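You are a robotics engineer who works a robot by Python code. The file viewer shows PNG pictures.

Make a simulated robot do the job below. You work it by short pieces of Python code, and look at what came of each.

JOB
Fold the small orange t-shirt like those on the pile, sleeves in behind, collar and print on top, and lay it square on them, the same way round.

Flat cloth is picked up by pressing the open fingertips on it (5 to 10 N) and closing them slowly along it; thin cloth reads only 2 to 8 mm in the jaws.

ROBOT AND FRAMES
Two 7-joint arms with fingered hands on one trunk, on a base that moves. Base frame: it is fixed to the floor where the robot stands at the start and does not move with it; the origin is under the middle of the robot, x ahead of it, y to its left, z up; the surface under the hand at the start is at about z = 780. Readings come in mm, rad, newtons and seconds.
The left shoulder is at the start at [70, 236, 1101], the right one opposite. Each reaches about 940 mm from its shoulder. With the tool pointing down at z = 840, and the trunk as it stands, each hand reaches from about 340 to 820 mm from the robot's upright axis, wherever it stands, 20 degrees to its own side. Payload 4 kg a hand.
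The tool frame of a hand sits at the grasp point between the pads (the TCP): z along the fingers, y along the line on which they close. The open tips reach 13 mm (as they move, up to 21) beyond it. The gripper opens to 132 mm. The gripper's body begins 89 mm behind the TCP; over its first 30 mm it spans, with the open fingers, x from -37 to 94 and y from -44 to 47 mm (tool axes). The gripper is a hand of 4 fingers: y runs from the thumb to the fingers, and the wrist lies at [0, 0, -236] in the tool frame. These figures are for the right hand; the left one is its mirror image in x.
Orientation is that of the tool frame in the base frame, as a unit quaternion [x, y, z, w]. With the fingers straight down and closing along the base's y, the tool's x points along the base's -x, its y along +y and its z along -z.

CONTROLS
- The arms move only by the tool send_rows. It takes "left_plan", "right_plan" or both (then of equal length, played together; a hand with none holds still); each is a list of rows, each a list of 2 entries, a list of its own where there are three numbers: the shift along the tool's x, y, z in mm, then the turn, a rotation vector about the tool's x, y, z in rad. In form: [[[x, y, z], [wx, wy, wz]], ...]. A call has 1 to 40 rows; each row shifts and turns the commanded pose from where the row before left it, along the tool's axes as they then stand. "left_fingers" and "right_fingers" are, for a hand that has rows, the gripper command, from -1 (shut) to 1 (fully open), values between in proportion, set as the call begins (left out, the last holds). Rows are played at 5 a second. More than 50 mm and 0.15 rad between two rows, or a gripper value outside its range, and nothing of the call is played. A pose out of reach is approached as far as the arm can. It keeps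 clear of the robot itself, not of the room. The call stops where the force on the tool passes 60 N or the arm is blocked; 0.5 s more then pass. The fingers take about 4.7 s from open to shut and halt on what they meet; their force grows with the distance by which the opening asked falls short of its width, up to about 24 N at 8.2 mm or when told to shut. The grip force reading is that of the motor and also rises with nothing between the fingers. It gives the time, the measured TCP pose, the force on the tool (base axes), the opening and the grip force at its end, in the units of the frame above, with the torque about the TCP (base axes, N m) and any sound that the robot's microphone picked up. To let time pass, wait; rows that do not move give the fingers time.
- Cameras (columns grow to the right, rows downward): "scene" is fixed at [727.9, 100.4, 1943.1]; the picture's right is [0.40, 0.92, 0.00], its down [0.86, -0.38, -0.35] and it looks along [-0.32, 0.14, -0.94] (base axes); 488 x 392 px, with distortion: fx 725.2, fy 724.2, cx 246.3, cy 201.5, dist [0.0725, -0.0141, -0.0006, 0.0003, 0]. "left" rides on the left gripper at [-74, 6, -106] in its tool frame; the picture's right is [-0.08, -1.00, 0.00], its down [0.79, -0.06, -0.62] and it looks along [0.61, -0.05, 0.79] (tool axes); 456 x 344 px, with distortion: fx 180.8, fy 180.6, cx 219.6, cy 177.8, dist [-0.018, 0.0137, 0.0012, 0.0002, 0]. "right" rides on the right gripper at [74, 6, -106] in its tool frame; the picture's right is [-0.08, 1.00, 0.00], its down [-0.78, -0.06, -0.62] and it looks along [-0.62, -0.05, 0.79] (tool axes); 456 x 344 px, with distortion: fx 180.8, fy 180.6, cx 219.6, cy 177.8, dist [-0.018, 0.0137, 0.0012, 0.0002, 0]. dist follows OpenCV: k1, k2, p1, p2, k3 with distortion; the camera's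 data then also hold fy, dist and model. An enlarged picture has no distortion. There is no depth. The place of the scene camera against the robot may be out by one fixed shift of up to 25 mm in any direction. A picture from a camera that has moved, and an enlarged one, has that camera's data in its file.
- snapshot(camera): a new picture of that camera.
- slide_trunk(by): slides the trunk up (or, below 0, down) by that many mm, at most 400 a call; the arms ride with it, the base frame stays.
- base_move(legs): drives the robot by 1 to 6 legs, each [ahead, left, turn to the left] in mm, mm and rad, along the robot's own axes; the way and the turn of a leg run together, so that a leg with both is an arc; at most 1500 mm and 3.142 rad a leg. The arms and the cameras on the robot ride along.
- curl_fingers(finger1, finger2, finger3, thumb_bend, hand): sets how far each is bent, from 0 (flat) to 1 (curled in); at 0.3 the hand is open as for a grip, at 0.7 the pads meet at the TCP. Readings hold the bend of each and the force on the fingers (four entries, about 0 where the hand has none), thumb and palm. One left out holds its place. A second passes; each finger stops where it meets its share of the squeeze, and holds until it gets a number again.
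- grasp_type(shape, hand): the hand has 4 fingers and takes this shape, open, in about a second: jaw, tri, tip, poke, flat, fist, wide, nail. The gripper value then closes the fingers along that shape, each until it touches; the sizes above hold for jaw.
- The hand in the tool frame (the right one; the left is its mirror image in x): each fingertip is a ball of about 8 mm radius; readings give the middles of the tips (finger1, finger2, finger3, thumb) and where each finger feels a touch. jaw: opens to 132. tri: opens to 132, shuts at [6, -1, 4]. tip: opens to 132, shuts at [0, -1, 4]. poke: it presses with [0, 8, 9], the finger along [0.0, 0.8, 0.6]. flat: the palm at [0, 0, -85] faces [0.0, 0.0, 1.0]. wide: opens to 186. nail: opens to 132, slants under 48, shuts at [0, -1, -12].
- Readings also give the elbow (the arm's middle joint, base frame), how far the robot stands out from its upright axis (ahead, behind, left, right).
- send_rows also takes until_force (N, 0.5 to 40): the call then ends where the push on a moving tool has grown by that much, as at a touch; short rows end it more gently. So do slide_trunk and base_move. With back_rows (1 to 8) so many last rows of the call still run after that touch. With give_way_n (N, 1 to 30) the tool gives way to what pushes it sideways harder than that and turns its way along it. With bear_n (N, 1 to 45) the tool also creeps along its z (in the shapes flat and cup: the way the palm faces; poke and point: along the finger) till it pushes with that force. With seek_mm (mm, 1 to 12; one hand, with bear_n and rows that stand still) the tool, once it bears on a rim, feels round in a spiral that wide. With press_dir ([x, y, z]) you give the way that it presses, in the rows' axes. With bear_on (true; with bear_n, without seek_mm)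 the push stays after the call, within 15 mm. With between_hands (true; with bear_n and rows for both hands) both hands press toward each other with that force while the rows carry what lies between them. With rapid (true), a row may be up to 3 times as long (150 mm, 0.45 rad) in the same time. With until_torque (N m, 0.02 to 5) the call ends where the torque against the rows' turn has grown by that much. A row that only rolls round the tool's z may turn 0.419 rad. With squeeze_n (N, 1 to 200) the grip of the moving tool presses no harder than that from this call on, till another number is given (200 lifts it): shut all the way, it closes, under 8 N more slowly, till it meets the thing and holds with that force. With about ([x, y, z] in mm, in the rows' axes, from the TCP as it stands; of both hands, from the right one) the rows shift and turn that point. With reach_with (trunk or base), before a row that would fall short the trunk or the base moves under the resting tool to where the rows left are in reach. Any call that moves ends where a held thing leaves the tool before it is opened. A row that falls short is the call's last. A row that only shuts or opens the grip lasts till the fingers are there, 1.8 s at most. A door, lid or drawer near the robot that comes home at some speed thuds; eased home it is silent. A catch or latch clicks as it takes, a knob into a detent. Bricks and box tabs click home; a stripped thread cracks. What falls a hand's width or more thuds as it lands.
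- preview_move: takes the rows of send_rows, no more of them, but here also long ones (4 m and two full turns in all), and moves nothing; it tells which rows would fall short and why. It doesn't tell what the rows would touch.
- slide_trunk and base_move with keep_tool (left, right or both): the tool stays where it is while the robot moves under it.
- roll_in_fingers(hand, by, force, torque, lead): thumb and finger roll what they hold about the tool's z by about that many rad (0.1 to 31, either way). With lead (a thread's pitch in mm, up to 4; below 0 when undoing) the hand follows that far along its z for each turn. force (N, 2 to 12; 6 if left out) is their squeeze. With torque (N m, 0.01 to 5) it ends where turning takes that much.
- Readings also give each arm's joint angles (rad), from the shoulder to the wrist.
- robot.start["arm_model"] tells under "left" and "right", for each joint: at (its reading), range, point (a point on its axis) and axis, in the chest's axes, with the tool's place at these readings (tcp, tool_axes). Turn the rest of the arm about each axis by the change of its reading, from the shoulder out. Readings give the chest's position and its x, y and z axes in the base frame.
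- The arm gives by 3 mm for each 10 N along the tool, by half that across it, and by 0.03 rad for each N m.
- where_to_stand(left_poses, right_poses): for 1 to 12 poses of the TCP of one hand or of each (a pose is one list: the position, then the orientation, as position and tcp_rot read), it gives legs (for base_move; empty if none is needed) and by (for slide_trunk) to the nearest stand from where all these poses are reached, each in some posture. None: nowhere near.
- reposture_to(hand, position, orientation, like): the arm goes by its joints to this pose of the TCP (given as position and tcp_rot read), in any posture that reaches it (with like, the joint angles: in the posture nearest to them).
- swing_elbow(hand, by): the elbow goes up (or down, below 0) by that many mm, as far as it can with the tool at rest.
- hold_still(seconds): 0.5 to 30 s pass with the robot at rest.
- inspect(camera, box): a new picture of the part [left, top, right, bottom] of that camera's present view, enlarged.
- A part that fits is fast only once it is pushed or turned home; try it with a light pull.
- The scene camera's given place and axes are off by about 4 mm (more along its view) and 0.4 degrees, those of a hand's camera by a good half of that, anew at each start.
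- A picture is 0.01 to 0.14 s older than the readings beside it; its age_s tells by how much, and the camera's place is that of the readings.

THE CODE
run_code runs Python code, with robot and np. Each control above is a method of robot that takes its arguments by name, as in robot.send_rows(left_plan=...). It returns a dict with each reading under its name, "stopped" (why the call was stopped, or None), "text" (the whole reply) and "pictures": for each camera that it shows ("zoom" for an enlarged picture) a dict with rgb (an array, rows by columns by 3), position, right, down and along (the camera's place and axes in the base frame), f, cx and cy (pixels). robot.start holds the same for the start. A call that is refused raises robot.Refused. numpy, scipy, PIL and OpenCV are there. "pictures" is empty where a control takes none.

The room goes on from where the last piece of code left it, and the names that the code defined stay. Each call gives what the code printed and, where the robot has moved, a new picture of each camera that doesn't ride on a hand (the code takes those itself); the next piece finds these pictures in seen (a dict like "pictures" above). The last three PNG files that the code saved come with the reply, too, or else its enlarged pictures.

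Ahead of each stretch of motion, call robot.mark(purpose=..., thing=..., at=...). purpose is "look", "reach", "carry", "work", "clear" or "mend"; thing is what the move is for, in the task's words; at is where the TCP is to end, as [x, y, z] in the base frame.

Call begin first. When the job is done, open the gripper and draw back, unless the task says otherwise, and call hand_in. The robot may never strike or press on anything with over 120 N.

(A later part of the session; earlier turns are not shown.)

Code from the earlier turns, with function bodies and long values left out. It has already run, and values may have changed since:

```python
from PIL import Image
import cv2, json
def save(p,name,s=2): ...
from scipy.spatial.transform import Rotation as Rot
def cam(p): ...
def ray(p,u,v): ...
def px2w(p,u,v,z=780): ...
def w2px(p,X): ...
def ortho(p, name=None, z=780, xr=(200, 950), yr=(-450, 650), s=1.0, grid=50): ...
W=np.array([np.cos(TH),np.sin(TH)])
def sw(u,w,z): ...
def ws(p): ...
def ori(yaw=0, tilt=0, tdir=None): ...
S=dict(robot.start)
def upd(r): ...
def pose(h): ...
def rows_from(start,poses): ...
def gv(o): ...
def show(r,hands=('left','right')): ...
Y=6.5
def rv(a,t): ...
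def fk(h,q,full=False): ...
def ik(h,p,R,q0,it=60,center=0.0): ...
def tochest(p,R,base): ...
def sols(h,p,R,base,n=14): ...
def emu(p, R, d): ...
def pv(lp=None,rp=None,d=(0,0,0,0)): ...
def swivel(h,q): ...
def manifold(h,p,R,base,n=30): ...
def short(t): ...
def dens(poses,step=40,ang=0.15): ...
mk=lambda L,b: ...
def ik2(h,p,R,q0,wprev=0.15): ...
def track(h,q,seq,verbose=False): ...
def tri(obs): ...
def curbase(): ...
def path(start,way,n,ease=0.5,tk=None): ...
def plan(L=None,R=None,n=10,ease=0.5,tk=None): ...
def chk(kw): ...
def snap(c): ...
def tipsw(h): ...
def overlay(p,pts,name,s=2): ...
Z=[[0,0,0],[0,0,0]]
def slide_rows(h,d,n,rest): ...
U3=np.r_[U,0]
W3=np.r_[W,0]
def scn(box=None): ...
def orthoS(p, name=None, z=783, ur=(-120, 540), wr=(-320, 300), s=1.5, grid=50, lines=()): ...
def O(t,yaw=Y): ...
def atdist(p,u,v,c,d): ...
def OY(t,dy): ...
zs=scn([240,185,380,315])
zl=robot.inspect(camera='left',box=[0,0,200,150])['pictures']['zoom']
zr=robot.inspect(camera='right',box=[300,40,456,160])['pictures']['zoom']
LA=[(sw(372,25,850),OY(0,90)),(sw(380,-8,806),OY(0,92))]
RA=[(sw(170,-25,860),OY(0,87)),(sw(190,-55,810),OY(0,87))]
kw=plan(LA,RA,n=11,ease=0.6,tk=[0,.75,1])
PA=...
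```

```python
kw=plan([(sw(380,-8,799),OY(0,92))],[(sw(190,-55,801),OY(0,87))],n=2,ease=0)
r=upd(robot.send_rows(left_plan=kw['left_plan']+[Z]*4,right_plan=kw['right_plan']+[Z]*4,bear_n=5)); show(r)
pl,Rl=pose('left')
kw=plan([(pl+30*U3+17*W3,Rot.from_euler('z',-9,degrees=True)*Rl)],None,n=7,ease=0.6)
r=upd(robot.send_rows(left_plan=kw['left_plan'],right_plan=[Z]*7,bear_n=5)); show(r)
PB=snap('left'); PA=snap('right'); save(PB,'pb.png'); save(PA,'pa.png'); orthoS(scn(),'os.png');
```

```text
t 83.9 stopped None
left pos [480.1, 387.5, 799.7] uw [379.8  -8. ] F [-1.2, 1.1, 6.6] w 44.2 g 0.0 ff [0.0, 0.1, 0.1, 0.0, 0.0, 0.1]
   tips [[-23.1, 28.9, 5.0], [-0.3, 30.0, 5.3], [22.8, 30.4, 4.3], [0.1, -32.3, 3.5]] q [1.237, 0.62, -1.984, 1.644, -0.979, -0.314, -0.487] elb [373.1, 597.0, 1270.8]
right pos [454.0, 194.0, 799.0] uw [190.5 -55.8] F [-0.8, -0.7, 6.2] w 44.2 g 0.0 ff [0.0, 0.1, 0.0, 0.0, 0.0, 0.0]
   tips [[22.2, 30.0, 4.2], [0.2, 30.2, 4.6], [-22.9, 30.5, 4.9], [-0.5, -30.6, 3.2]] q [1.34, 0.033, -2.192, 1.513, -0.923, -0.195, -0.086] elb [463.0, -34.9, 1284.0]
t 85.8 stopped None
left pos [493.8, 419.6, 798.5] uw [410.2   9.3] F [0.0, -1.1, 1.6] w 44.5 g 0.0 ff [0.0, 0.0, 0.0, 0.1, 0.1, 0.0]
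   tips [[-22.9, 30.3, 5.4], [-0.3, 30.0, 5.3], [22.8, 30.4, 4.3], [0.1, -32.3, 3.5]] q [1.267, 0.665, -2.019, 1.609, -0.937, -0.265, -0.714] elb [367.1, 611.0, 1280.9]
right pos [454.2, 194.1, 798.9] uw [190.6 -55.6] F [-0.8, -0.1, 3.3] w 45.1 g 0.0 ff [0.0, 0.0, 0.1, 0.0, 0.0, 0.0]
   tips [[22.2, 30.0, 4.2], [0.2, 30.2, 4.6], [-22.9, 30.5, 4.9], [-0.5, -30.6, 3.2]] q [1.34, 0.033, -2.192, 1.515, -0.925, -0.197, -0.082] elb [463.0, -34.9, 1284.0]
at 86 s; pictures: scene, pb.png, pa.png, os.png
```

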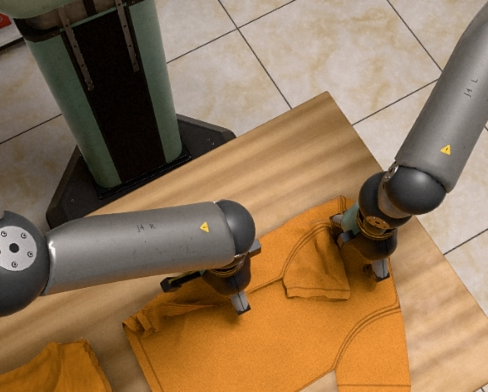

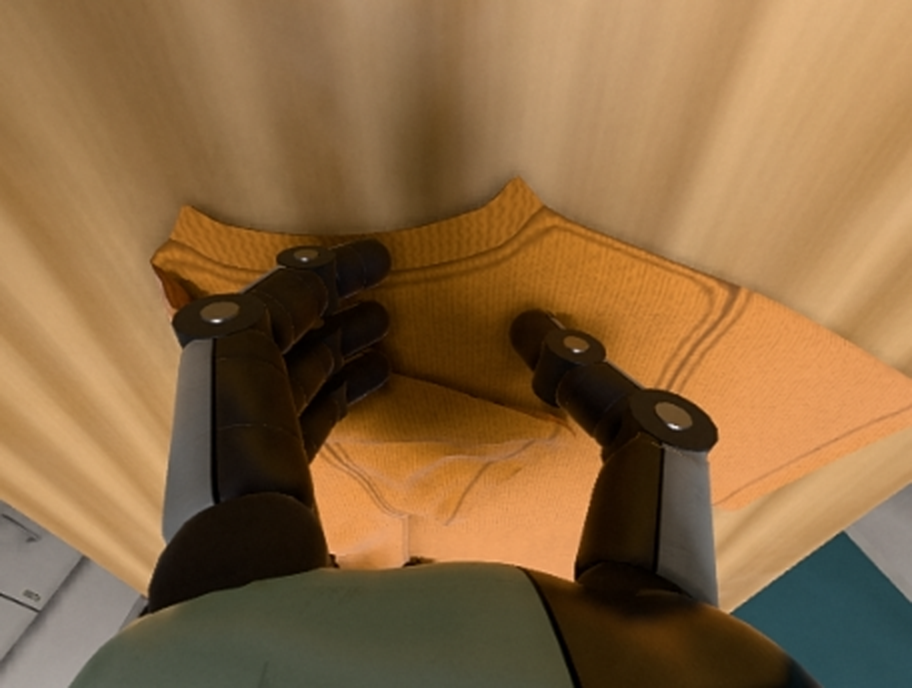

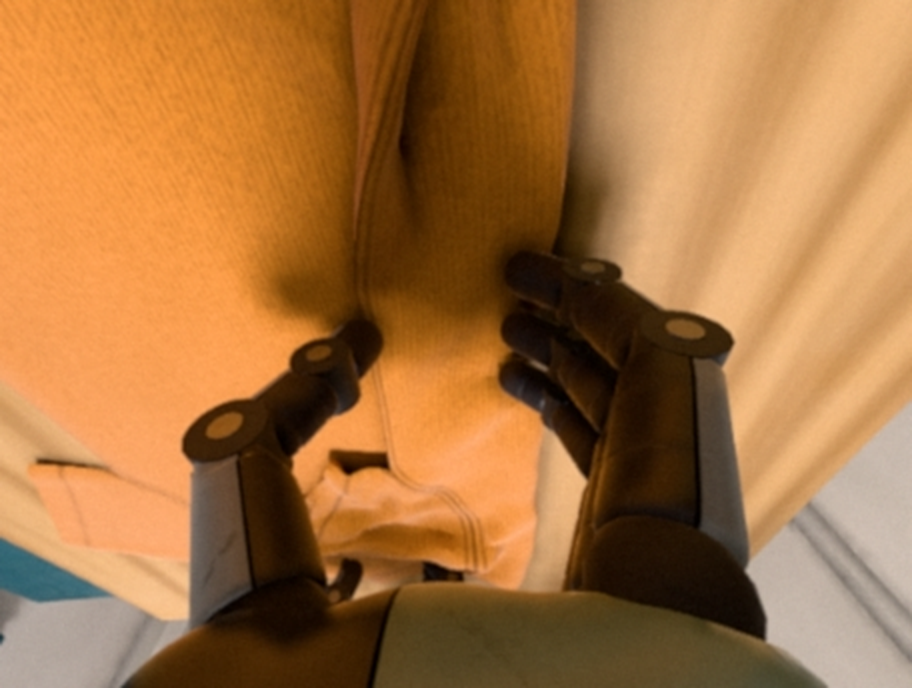

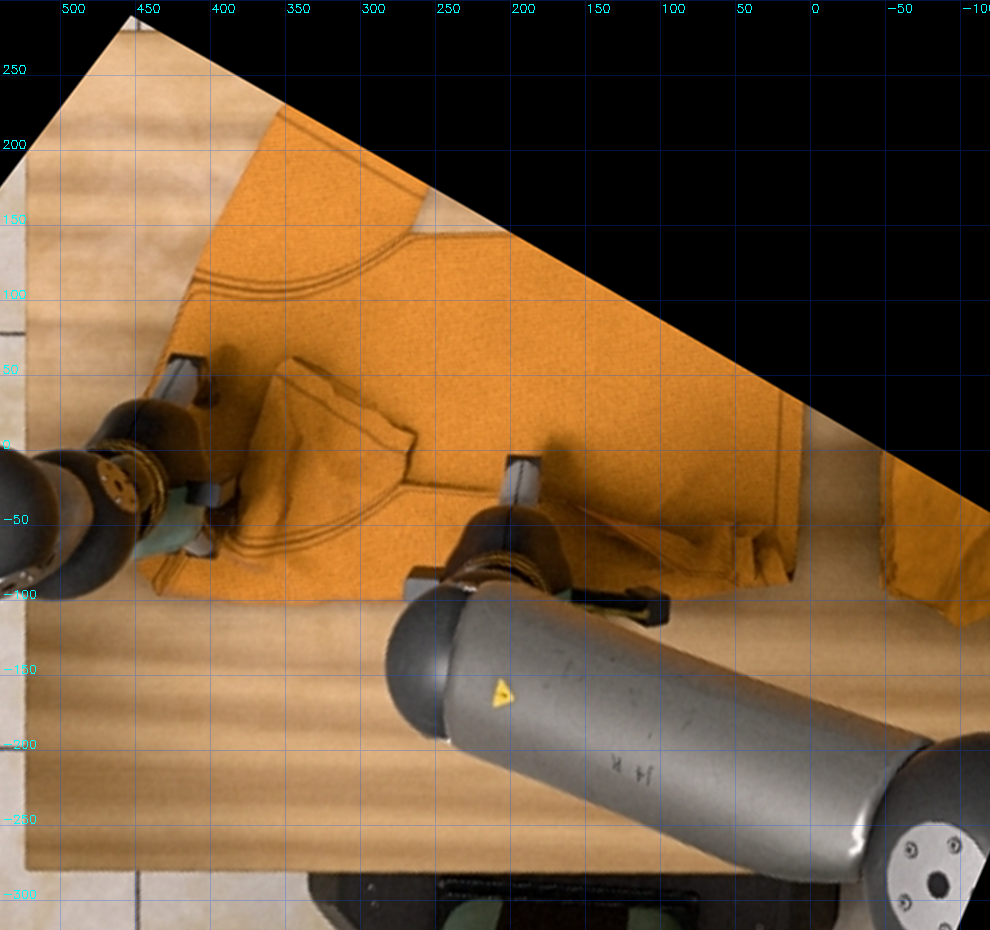

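```python
robot.mark(purpose='work',thing='smooth the near hem corner of the t-shirt',at=list(map(float,sw(40,30,812))))
LA=[(sw(408,14,825),OY(0,84)),(sw(385,90,850),OY(0,84)),(sw(362,160,845),OY(0,84)),(sw(350,190,835),OY(0,84)),(sw(345,203,828),OY(0,84)),(sw(343,208,825),OY(0,84))]
RA=[(sw(180,-60,830),OY(0,87)),(sw(100,-85,850),OY(0,88)),(sw(66,-84,818),OY(0,90)),(sw(60,-55,811),OY(0,90)),(sw(48,-5,809),OY(0,90)),(sw(40,35,812),OY(0,90))]
kw=plan(LA,RA,n=24,ease=0.2,tk=[0,.12,.32,.5,.65,.85,1])
if chk(kw):
    r=upd(robot.send_rows(**kw)); show(r)
    PB=snap('left'); PA=snap('right'); save(PB,'pb.png'); save(PA,'pa.png'); orthoS(scn(),'os.png')
```

```text
left_plan max step 22.2 0.004
right_plan max step 22.3 0.009
every row is in reach
t 91.2 stopped None
left pos [701.6, 373.7, 823.8] uw [341.1 210.6] F [-0.3, 0.0, 0.7] w 43.8 g 0.0 ff [0.1, 0.1, 0.1, 0.0, 0.1, 0.0]
   tips [[-22.9, 30.3, 5.4], [-0.3, 30.0, 5.3], [22.0, 29.8, 5.8], [0.1, -32.3, 3.5]] q [1.258, 0.002, -2.143, 0.372, -1.028, 0.372, -1.047] elb [430.9, 394.9, 1257.1]
right pos [562.5, 53.7, 812.1] uw [38.9 36.1] F [-0.2, -0.1, 0.1] w 43.5 g 0.0 ff [0.1, 0.0, 0.0, 0.0, 0.0, 0.0]
   tips [[22.6, 30.9, 6.5], [0.0, 30.3, 6.3], [-22.6, 30.5, 6.0], [-0.5, -30.6, 3.2]] q [1.379, 0.361, -2.135, 1.436, -0.925, -0.105, -0.532] elb [459.8, -147.0, 1300.0]
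at 91 s; pictures: scene, pb.png, pa.png, os.png
```

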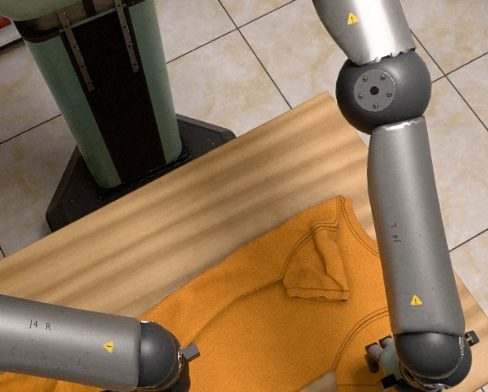

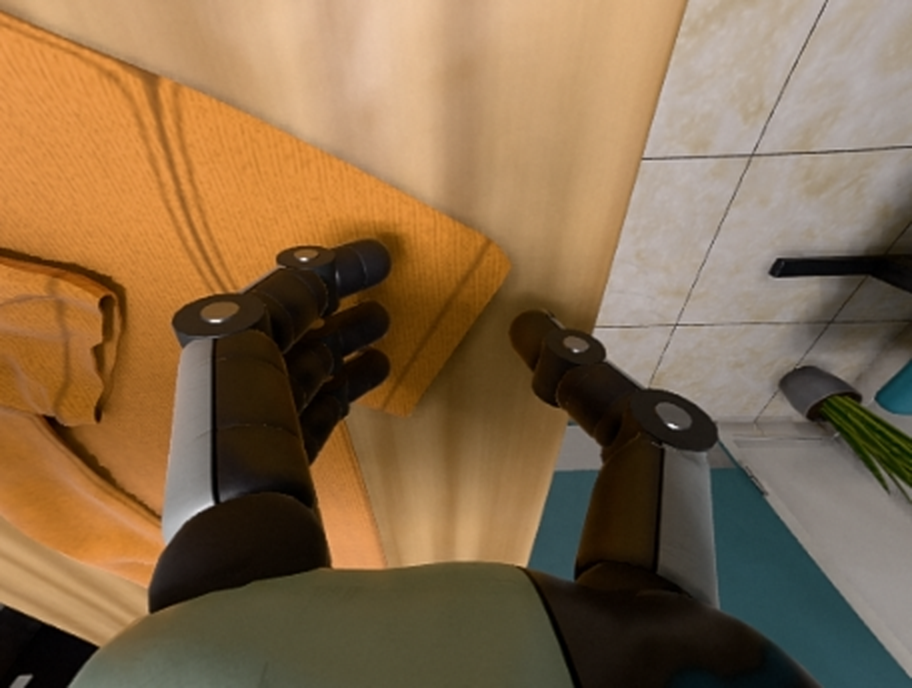

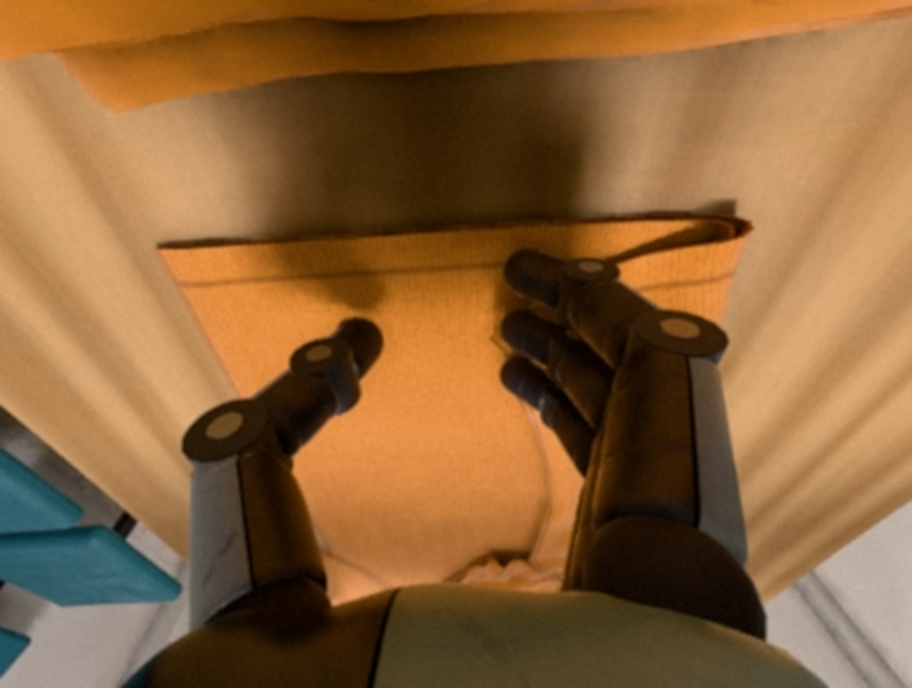

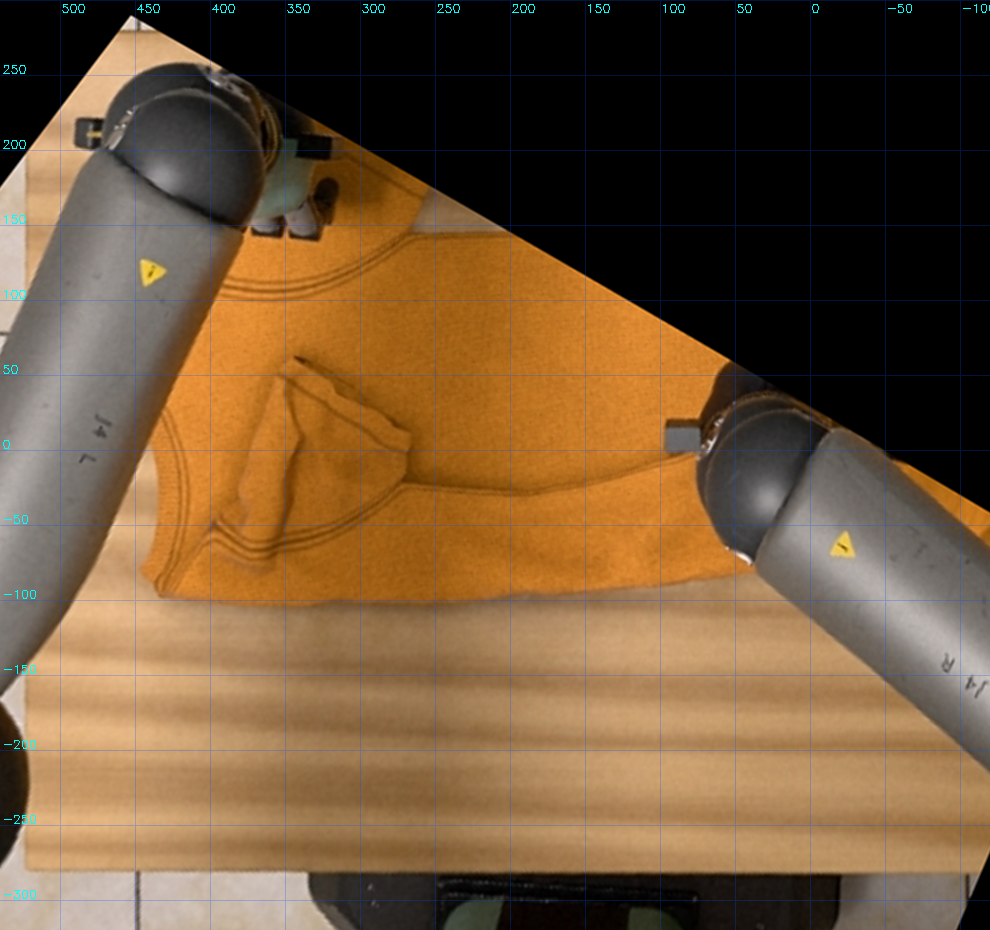

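```python
print(S['chest position'])
print('sleeve',[ws(px2w(PB,u,v,783)).round(1) for u,v in [(256,131),(204,208),(80,38),(180,86),(172,211)]])
print('hem',[ws(px2w(PA,u,v,783)).round(1) for u,v in [(79,122),(118,195),(375,113)]])
def OF(t,dy=90): return ori(Y+dy,t,-W)
LA=[(sw(340,208,795),OF(0)),(sw(340,170,880),OF(10)),(sw(340,75,920),OF(25)),(sw(340,-50,825),OF(48))]
RA=[(sw(42,116,795),OF(0)),(sw(42,75,835),OF(25)),(sw(42,45,820),OF(48))]
for d in (0,-70,-120): print(d,short(pv(LA,None,(0,0,0,d))),short(pv(None,RA,(0,0,0,d))))
```

```text
[53.3, 164.9, 1380.0]
sleeve [array([350.6, 242.6]), array([255.8, 190.2]), array([417.4, 123.7]), array([387.7, 183.1]), array([251.8, 151.4])]
hem [array([  7.7, 140.6]), array([ 84.3, 143.3]), array([ 18.5, -81.6])]
0 every row is in reach every row is in reach
-70 every row is in reach every row is in reach
-120 left : row 4 (row 4: joint 3, 5 at its end ; short by 31.0 mm and 0.087 rad; ; ) every row is in reach
at 91 s; pictures: scene
```

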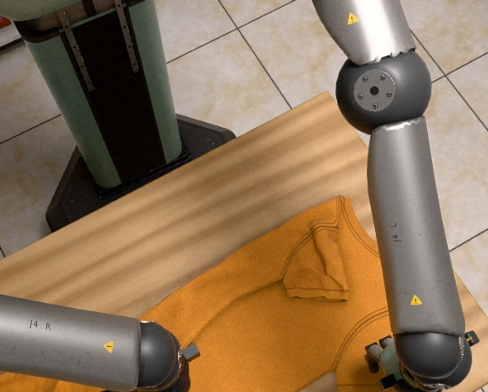

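```python
robot.mark(purpose='reach',thing='far sleeve and far hem corner of the t-shirt',at=list(map(float,sw(346,198,797))))
OgF=ori(Y+90,1.5,W)
kw=plan([(sw(346,198,826),OgF)],[(sw(40,85,824),OgF),(sw(42,113,826),OgF)],n=6,ease=0.6)
r=upd(robot.send_rows(**kw,right_fingers=gv(38)))
r=upd(robot.slide_trunk(by=-22)); show(r)
PB=snap('left'); PA=snap('right')
for h,p in (('left',PB),('right',PA)):
    g=tipsw(h); g[:,2]=783; overlay(p,list(g),h+'.png'); print([ws(x).round() for x in g])
```

```text
t 93.9 stopped None
left pos [688.6, 377.8, 804.8] uw [346.6 198.1] F [0.1, -0.3, 0.6] w 43.8 g 0.0 ff [0.0, 0.1, 0.1, 0.0, 0.0, 0.1]
   tips [[-22.9, 30.3, 5.4], [-0.3, 30.0, 5.3], [22.0, 29.8, 5.8], [0.1, -32.3, 3.5]] q [1.269, 0.04, -2.082, 0.429, -1.079, 0.332, -0.963] elb [433.1, 408.0, 1239.9]
right pos [637.7, 65.8, 804.2] uw [ 42.4 112.2] F [-0.1, 0.0, -0.1] w 37.8 g 0.0 ff [0.0, 0.0, 0.0, 0.0, 0.0, 0.1]
   tips [[23.5, 26.6, 4.7], [0.2, 27.0, 5.1], [-23.7, 27.0, 5.7], [0.3, -28.8, 3.7]] q [1.396, 0.206, -2.155, 1.082, -0.951, 0.133, -0.67] elb [468.9, -94.0, 1282.0]
[array([369., 168.]), array([347., 168.]), array([325., 168.]), array([347., 230.])]
[array([19., 86.]), array([42., 85.]), array([66., 85.]), array([ 42., 141.])]
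at 94 s; pictures: scene, left.png, right.png
```

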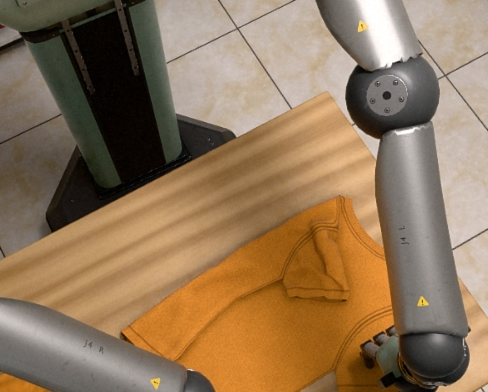

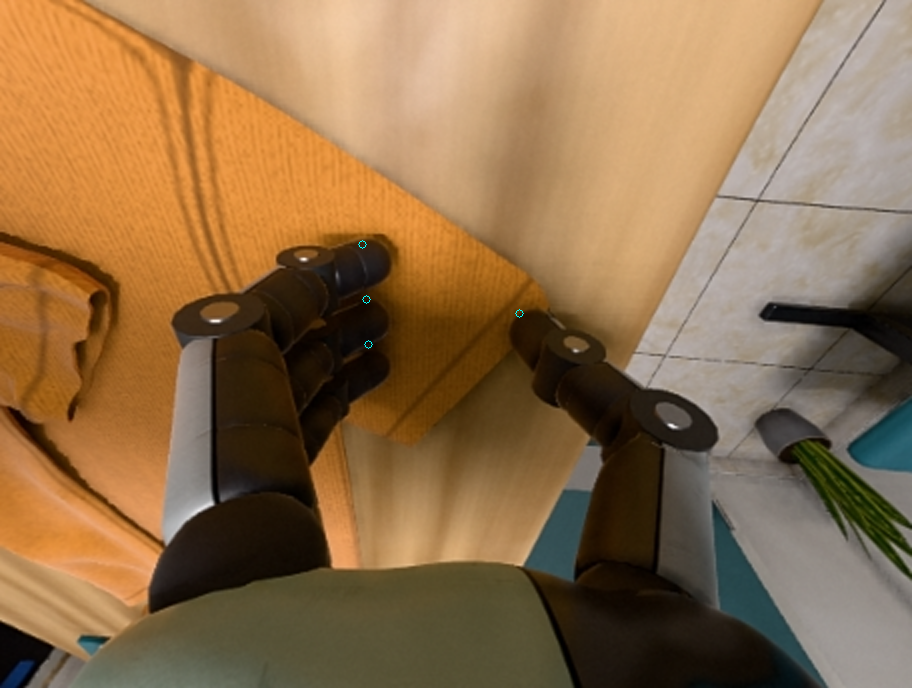

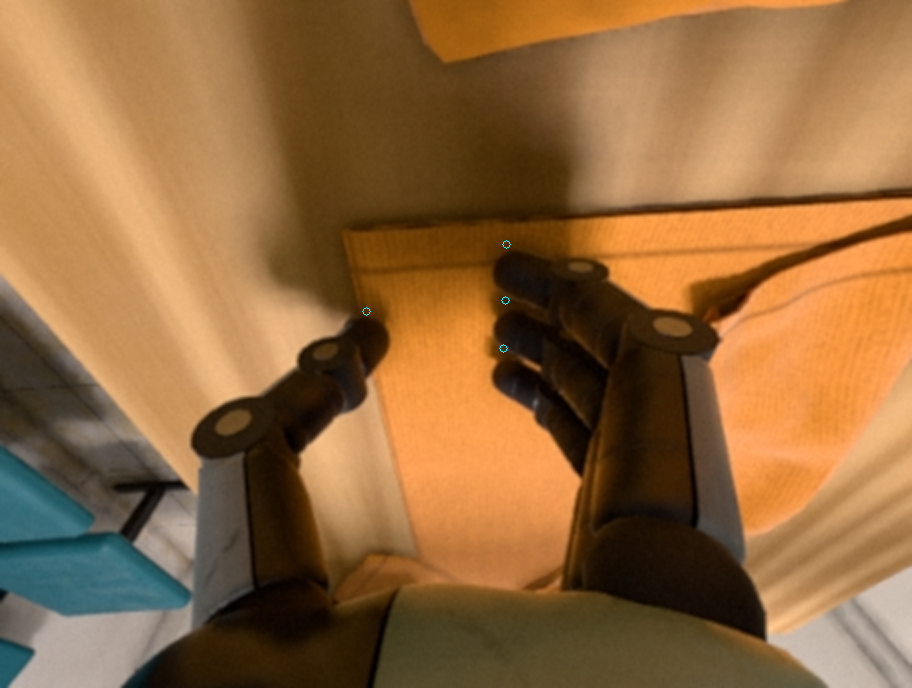

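```python
kw=plan([(sw(347,196,798),OgF)],[(sw(42,111,798),OgF)],n=2,ease=0)
r=upd(robot.send_rows(left_plan=kw['left_plan']+[Z]*4,right_plan=kw['right_plan']+[Z]*4,bear_n=8)); show(r)
r=upd(robot.send_rows(left_plan=slide_rows('left',-25*W3,8,3),right_plan=slide_rows('right',-22*W3,7,4),left_fingers=-1,right_fingers=-1,bear_n=8,squeeze_n=14)); show(r)
PB=snap('left'); PA=snap('right'); save(PB,'pb.png'); save(PA,'pa.png'); orthoS(scn(),'os.png');
```

```text
t 95.6 stopped None
left pos [688.5, 377.5, 801.4] uw [346.3 198. ] F [-0.1, 0.0, 7.7] w 44.2 g 0.0 ff [0.0, 0.0, 0.0, 0.0, 0.0, 0.1]
   tips [[-22.9, 30.3, 5.4], [-0.3, 30.0, 5.3], [23.1, 29.7, 5.0], [-0.9, -31.4, 4.5]] q [1.262, 0.054, -2.054, 0.45, -1.068, 0.29, -0.963] elb [431.9, 411.8, 1239.0]
right pos [637.7, 65.6, 796.9] uw [ 42.2 112.2] F [0.4, -0.6, 8.4] w 37.1 g 0.1 ff [0.0, 0.0, 0.0, 0.0, 0.0, 0.0]
   tips [[23.5, 26.6, 4.7], [-0.4, 27.3, 6.1], [-23.0, 26.9, 5.6], [-0.2, -27.8, 2.8]] q [1.379, 0.197, -2.159, 1.049, -0.941, 0.141, -0.682] elb [468.0, -91.2, 1275.2]
t 98.4 stopped None
left pos [661.5, 374.4, 800.9] uw [346.3 170.8] F [1.6, -0.6, 8.8] w 0.0 g 13.6 ff [0.1, 0.0, 0.0, 0.1, 0.0, 0.0]
   tips [[-23.4, -2.6, 5.0], [0.2, 6.3, 5.5], [22.6, 1.5, 4.1], [-0.3, -12.6, 3.2]] q [1.283, 0.208, -1.95, 0.764, -1.079, 0.113, -0.873] elb [429.9, 463.7, 1249.1]
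right pos [616.9, 63.7, 797.2] uw [42.6 91.3] F [1.1, 0.0, 7.9] w 0.0 g 13.9 ff [0.0, 0.0, 0.0, 0.0, 0.1, 0.1]
   tips [[23.1, -1.5, 1.9], [-0.5, 4.9, 6.6], [-22.2, -4.8, 2.8], [-0.5, -13.3, 3.9]] q [1.386, 0.251, -2.143, 1.171, -0.937, 0.077, -0.641] elb [467.1, -108.9, 1279.1]
at 99 s; pictures: scene, pb.png, pa.png, os.png
```

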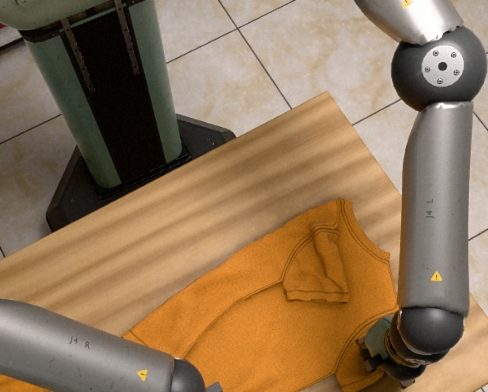

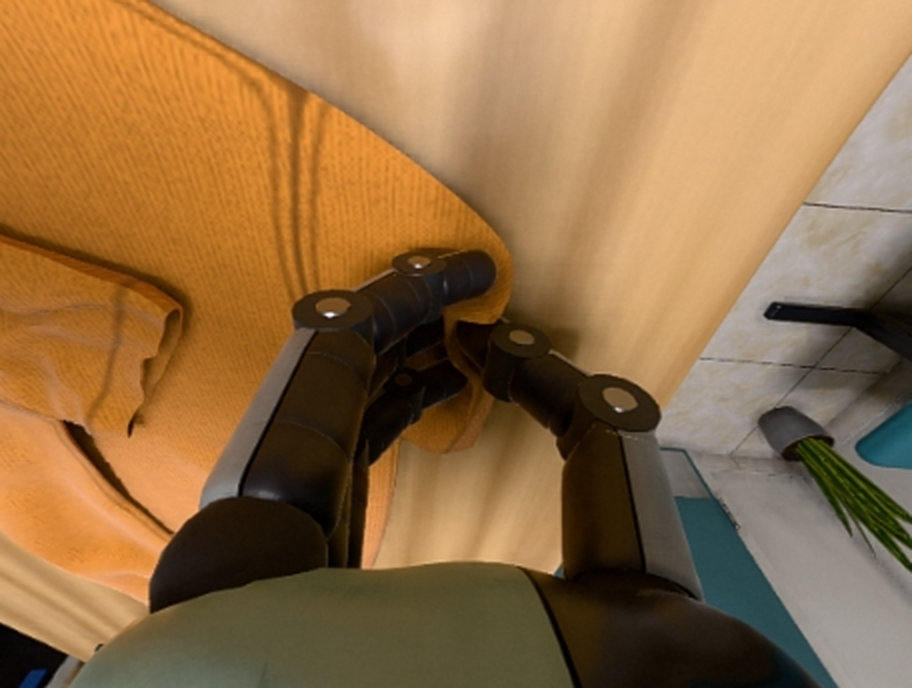

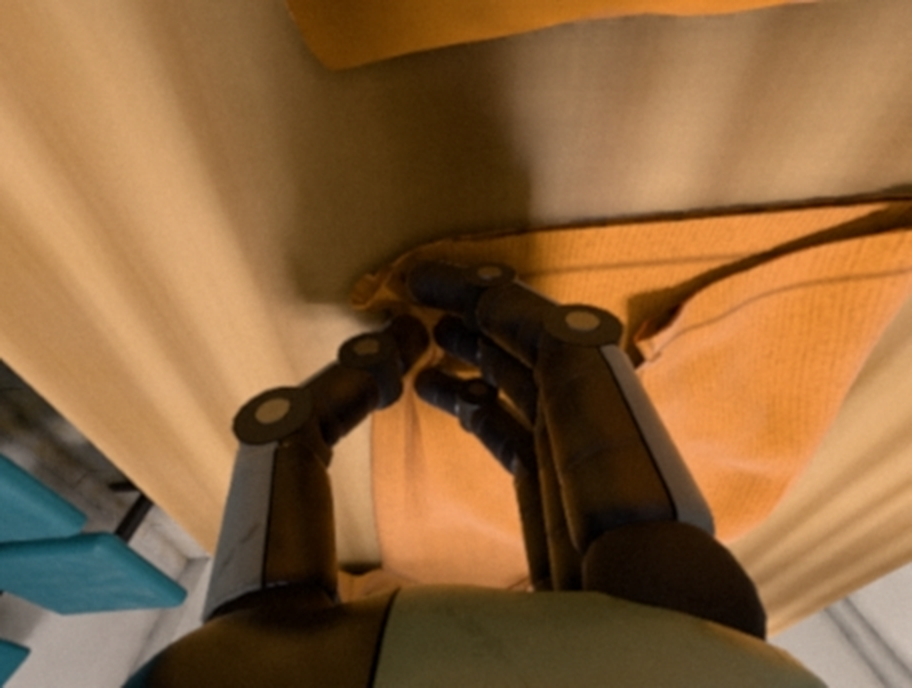

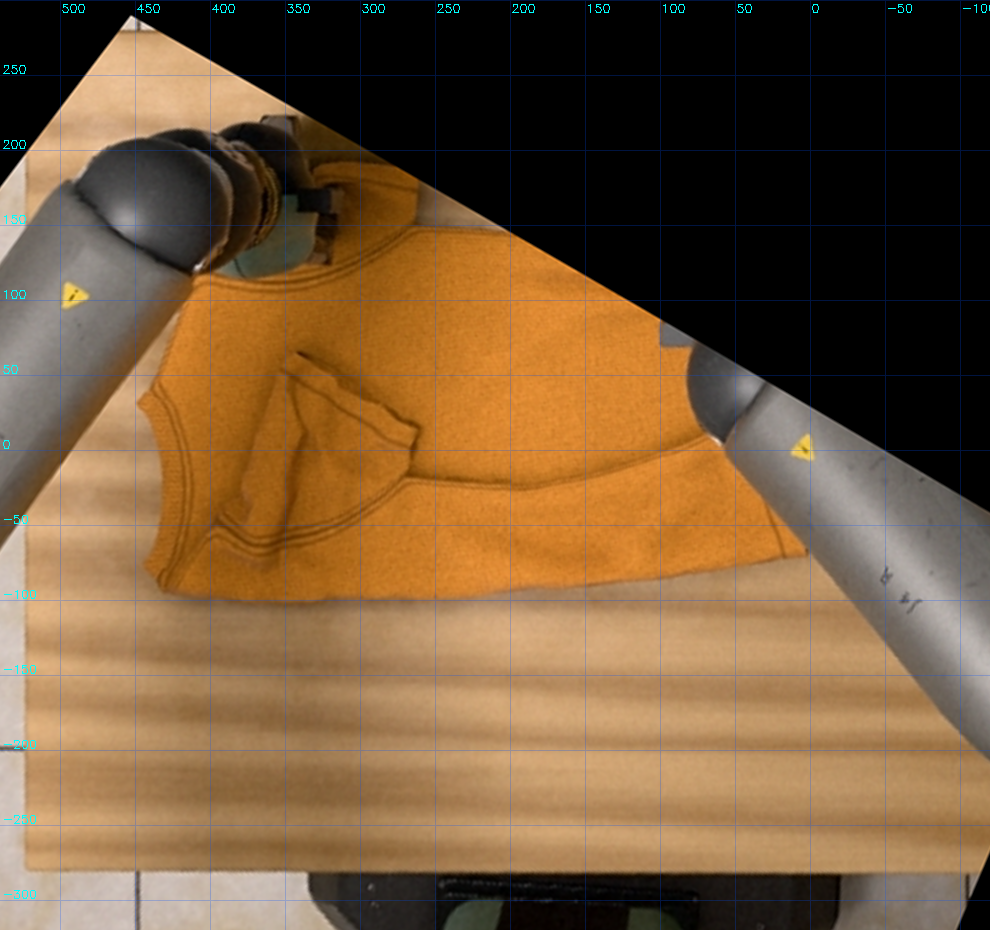

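```python
LA=[(sw(346,160,835),OF(2)),(sw(346,125,872),OF(10)),(sw(346,76,888),OF(22)),(sw(346,30,872),OF(34)),(sw(346,2,848),OF(42)),(sw(346,-9,832),OF(44))]
RA=[(sw(43,90,804),OF(0)),(sw(43,86,811),OF(5)),(sw(43,80,815),OF(12)),(sw(43,72,814),OF(19)),(sw(43,67,811),OF(24)),(sw(43,64,809),OF(26))]
robot.mark(purpose='work',thing='fold the far side and sleeve of the t-shirt in',at=list(map(float,LA[-1][0])))
kw=plan(LA,RA,n=18,ease=0.5,tk=[0,.15,.35,.56,.76,.91,1])
if chk(kw):
    r=upd(robot.send_rows(**kw)); show(r)
    PB=snap('left'); PA=snap('right'); save(PB,'pb.png'); save(PA,'pa.png'); orthoS(scn(),'os.png')
```

```text
left_plan max step 17.7 0.071
right_plan max step 2.8 0.042
every row is in reach
t 103.3 stopped None
left pos [480.0, 355.5, 829.2] uw [348.1 -11.7] F [0.7, -1.5, -0.7] w 0.0 g 13.5 ff [0.1, 0.0, 0.0, 0.0, 0.0, 0.0]
   tips [[-23.4, -7.3, 2.0], [0.4, 8.9, 6.7], [23.0, -2.7, 2.7], [0.4, -7.4, 2.6]] q [1.381, 0.447, -2.569, 2.051, -0.171, -1.328, -0.503] elb [407.0, 555.0, 1272.2]
right pos [588.3, 60.6, 805.7] uw [42.8 62.5] F [-0.4, 0.4, 0.1] w 0.0 g 14.4 ff [0.0, 0.0, 0.1, 0.0, 0.0, 0.0]
   tips [[22.7, -4.1, 2.4], [0.1, 6.4, 7.0], [-22.8, -7.0, 2.3], [0.3, -5.2, 1.2]] q [1.344, 0.48, -2.162, 1.707, -0.663, -0.689, -0.552] elb [445.2, -186.9, 1270.0]
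at 103 s; pictures: scene, pb.png, pa.png, os.png
```

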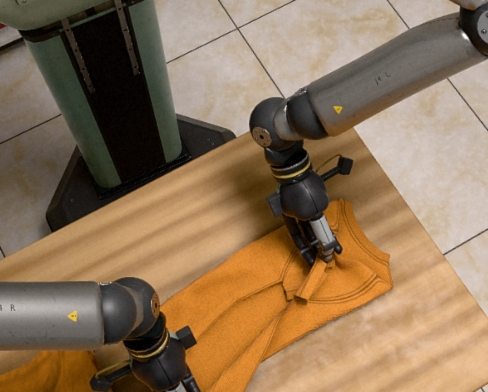

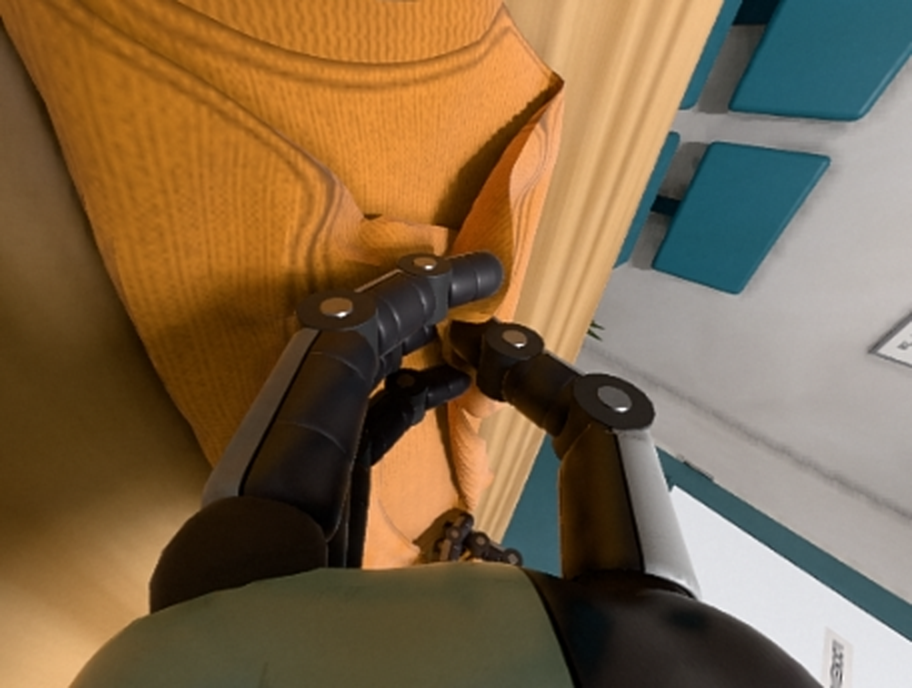

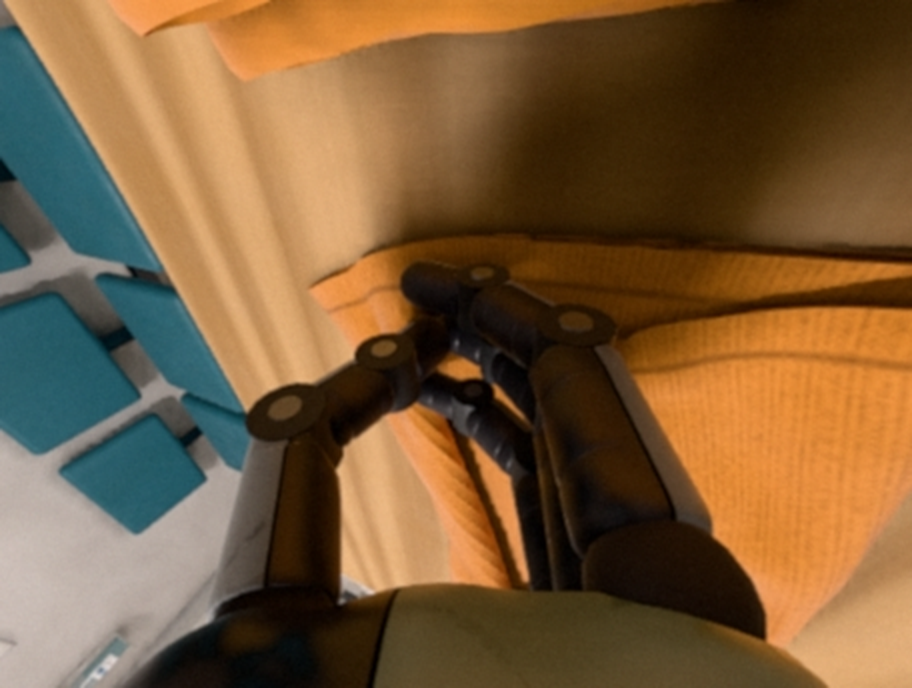

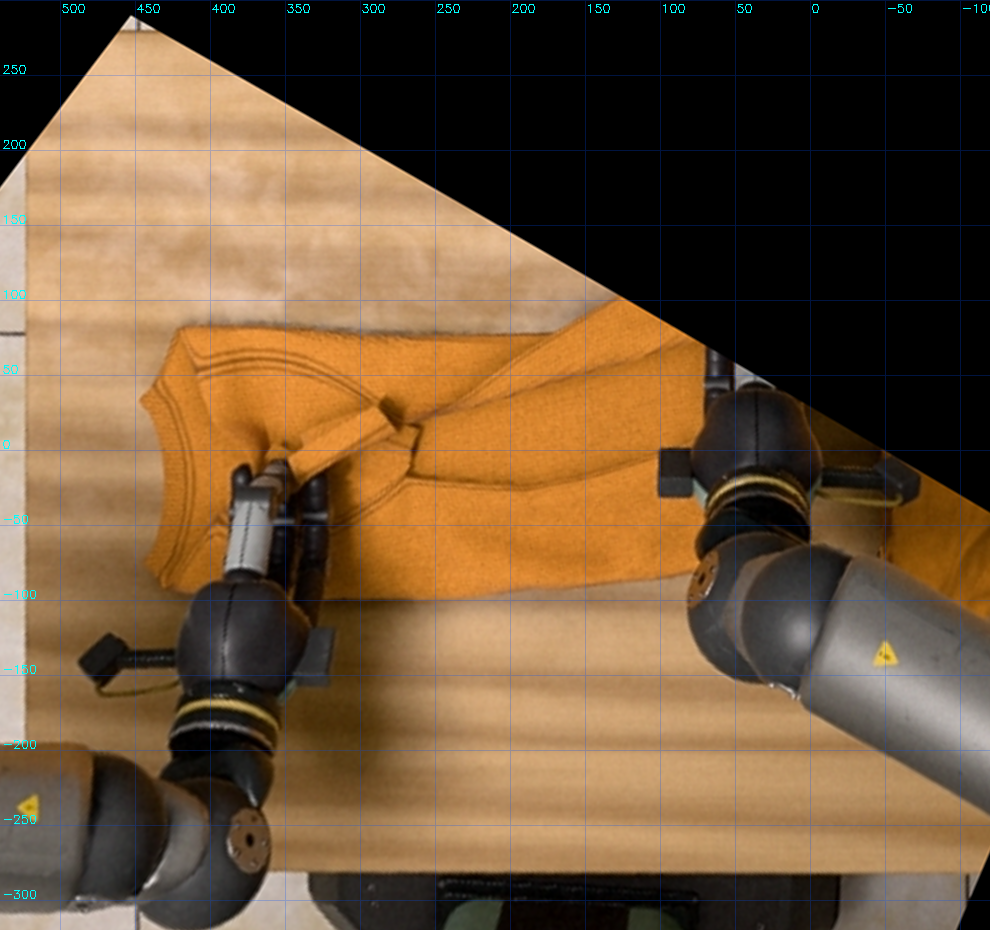

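```python
zr=robot.inspect(camera='right',box=[140,105,300,300])['pictures']['zoom']; save(zr,'z2.png',2)
zs=scn([160,250,340,392]); save(zs,'z3.png',2)
zl=robot.inspect(camera='left',box=[180,170,300,290])['pictures']['zoom']; save(zl,'z1.png',2)
print([ws(px2w(PA,155,145,z)).round() for z in (783,795,805)])
```

```text
[array([ 49., 145.]), array([ 41., 131.]), array([ 34., 119.])]
at 103 s; pictures: z2.png, z3.png, z1.png
```

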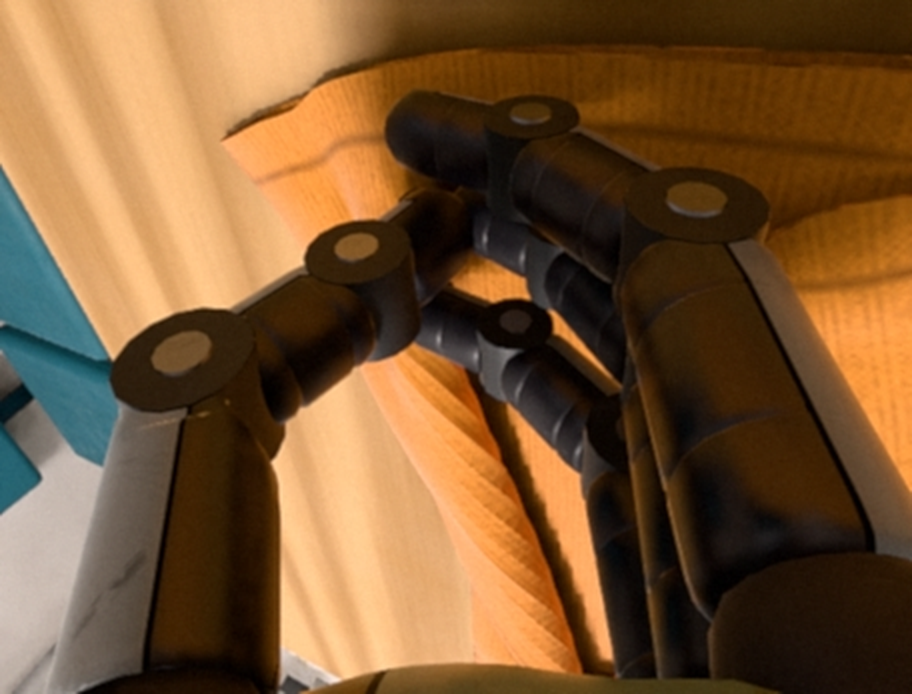

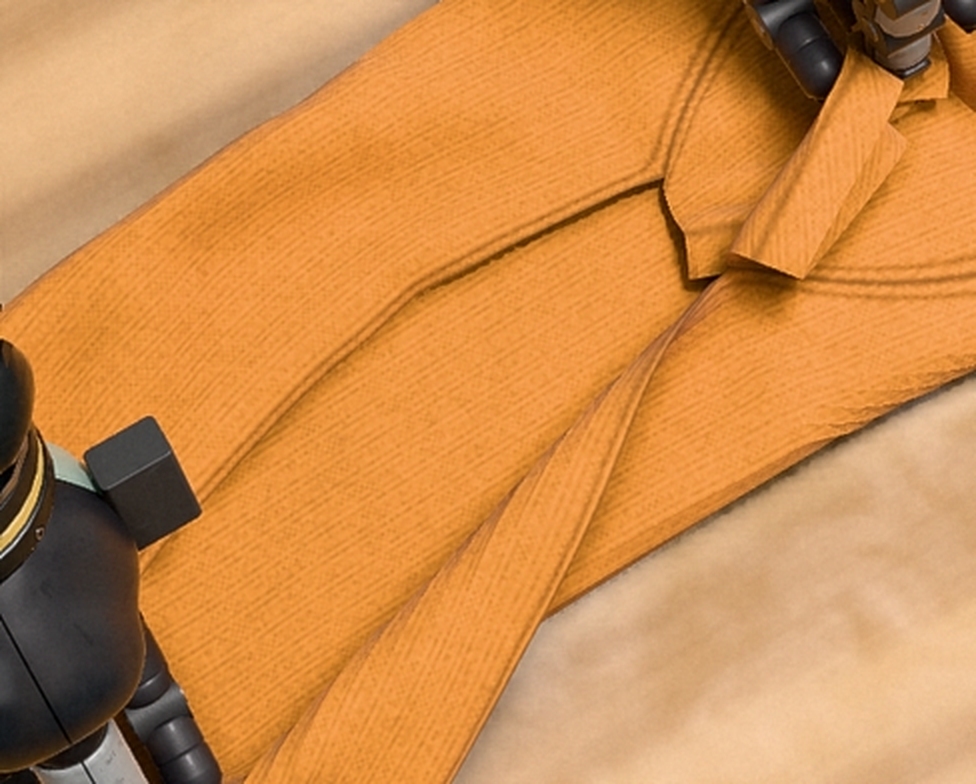

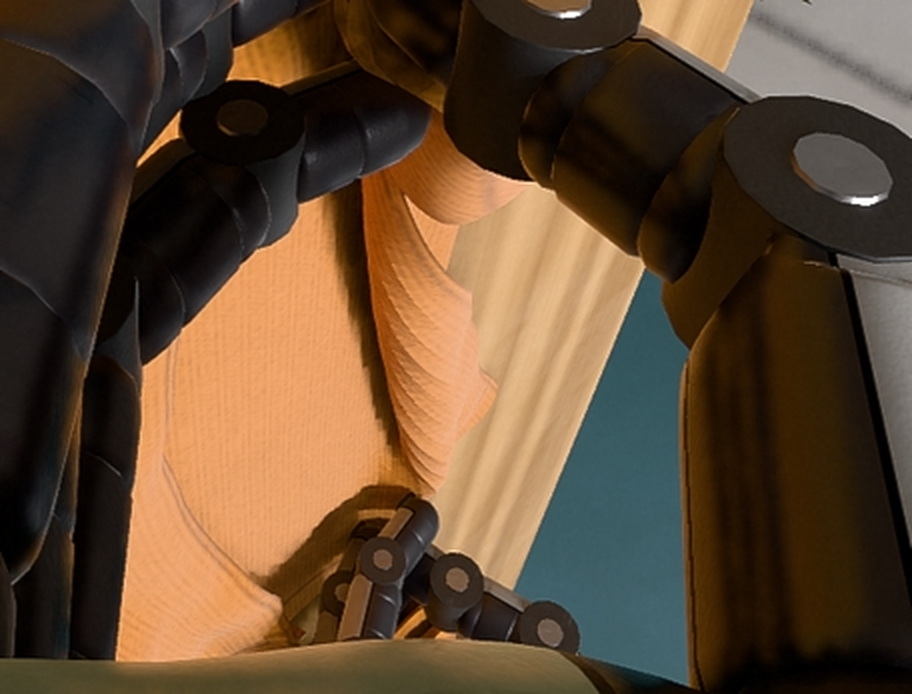

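```python
robot.mark(purpose='mend',thing='far hem corner of the t-shirt, slipped from the pinch',at=list(map(float,sw(65,140,845))))
kw=plan(None,[(sw(48,72,840),OF(18)),(sw(65,140,850),OF(0))],n=8,ease=0.6,tk=[0,.35,1])
if chk(kw):
    r=upd(robot.send_rows(**kw,right_fingers=gv(48))); show(r,['right'])
    PA2=snap('right'); save(PA2,'pa.png'); orthoS(PA2,'opa.png',ur=(-30,300),wr=(-100,220),s=2.5,grid=25)
```

```text
right_plan max step 17.8 0.077
every row is in reach
t 105.5 stopped None
right pos [662.5, 92.7, 850.7] uw [ 66.3 139.9] F [0.1, 0.0, -0.2] w 47.7 g 0.1 ff [0.0, 0.0, 0.0, 0.1, 0.0, 0.0]
   tips [[22.5, 31.9, 5.3], [-0.2, 32.4, 5.8], [-22.5, 31.8, 4.6], [-1.1, -33.4, 3.8]] q [1.424, 0.18, -2.023, 1.033, -1.077, 0.106, -0.717] elb [471.9, -83.2, 1294.9]
at 106 s; pictures: scene, pa.png, opa.png
```

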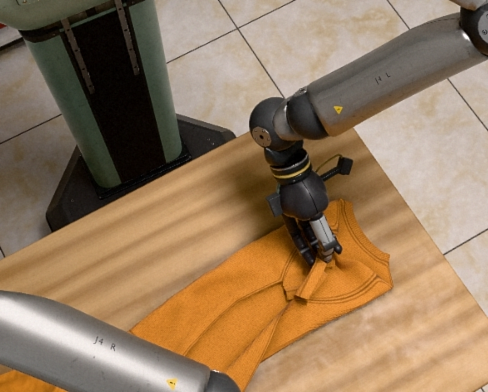

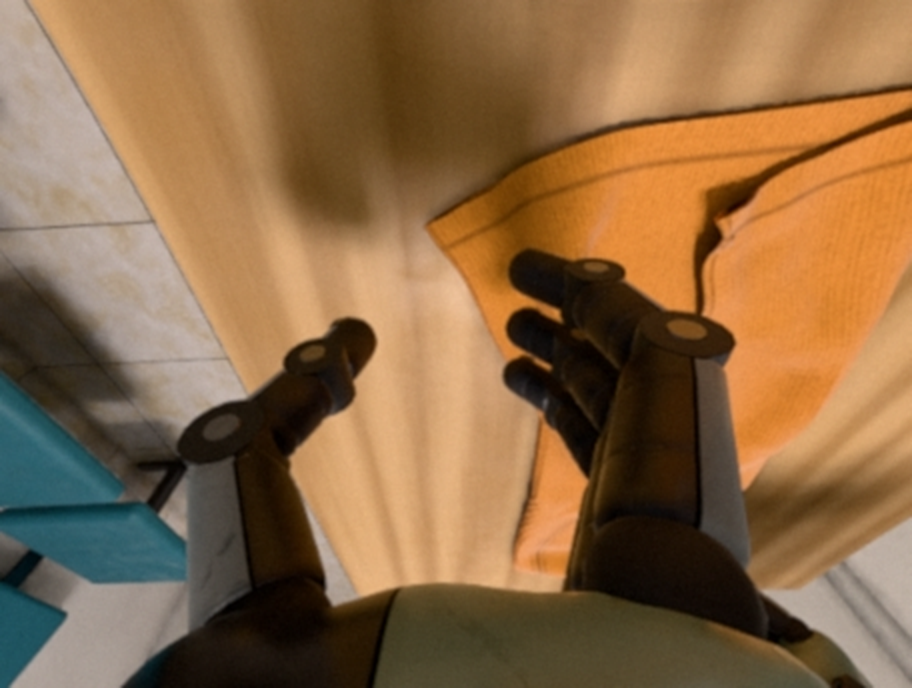

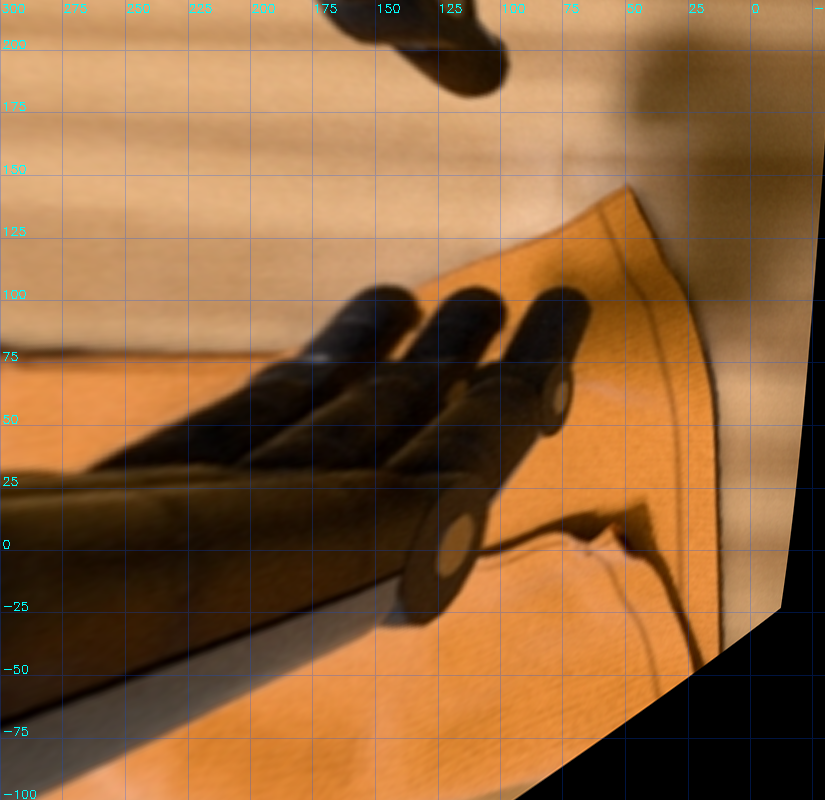

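```python
zl=robot.inspect(camera='left',box=[190,180,270,260])['pictures']['zoom']; 
zs=scn([160,250,340,392])
im=cv2.resize(zl['rgb'].astype(np.uint8),None,fx=2,fy=2,interpolation=cv2.INTER_CUBIC)
cols={785:(255,0,0),795:(0,255,0),805:(0,0,255),815:(255,255,255)}
for (u,v) in [(227,391),(250,350),(272,308),(300,245),(325,185)]:
    for z,c in cols.items():
        X=px2w(zs,u,v,z); a,b=w2px(zl,X); cv2.circle(im,(int(2*a+1),int(2*b+1)),4,c,-1)
    print(ws(px2w(zs,u,v,795)).round())
a,b=w2px(zl,sw(49,145,783)); cv2.circle(im,(int(2*a+1),int(2*b+1)),6,(0,255,255),2)
Image.fromarray(im).save('z1.png')
zr=robot.inspect(camera='right',box=[200,40,380,300])['pictures']['zoom']; save(zr,'z2.png',2)
```

```text
[126. 107.]
[149.  94.]
[171.  80.]
[204.  57.]
[235.  34.]
at 106 s; pictures: z1.png, z2.png
```

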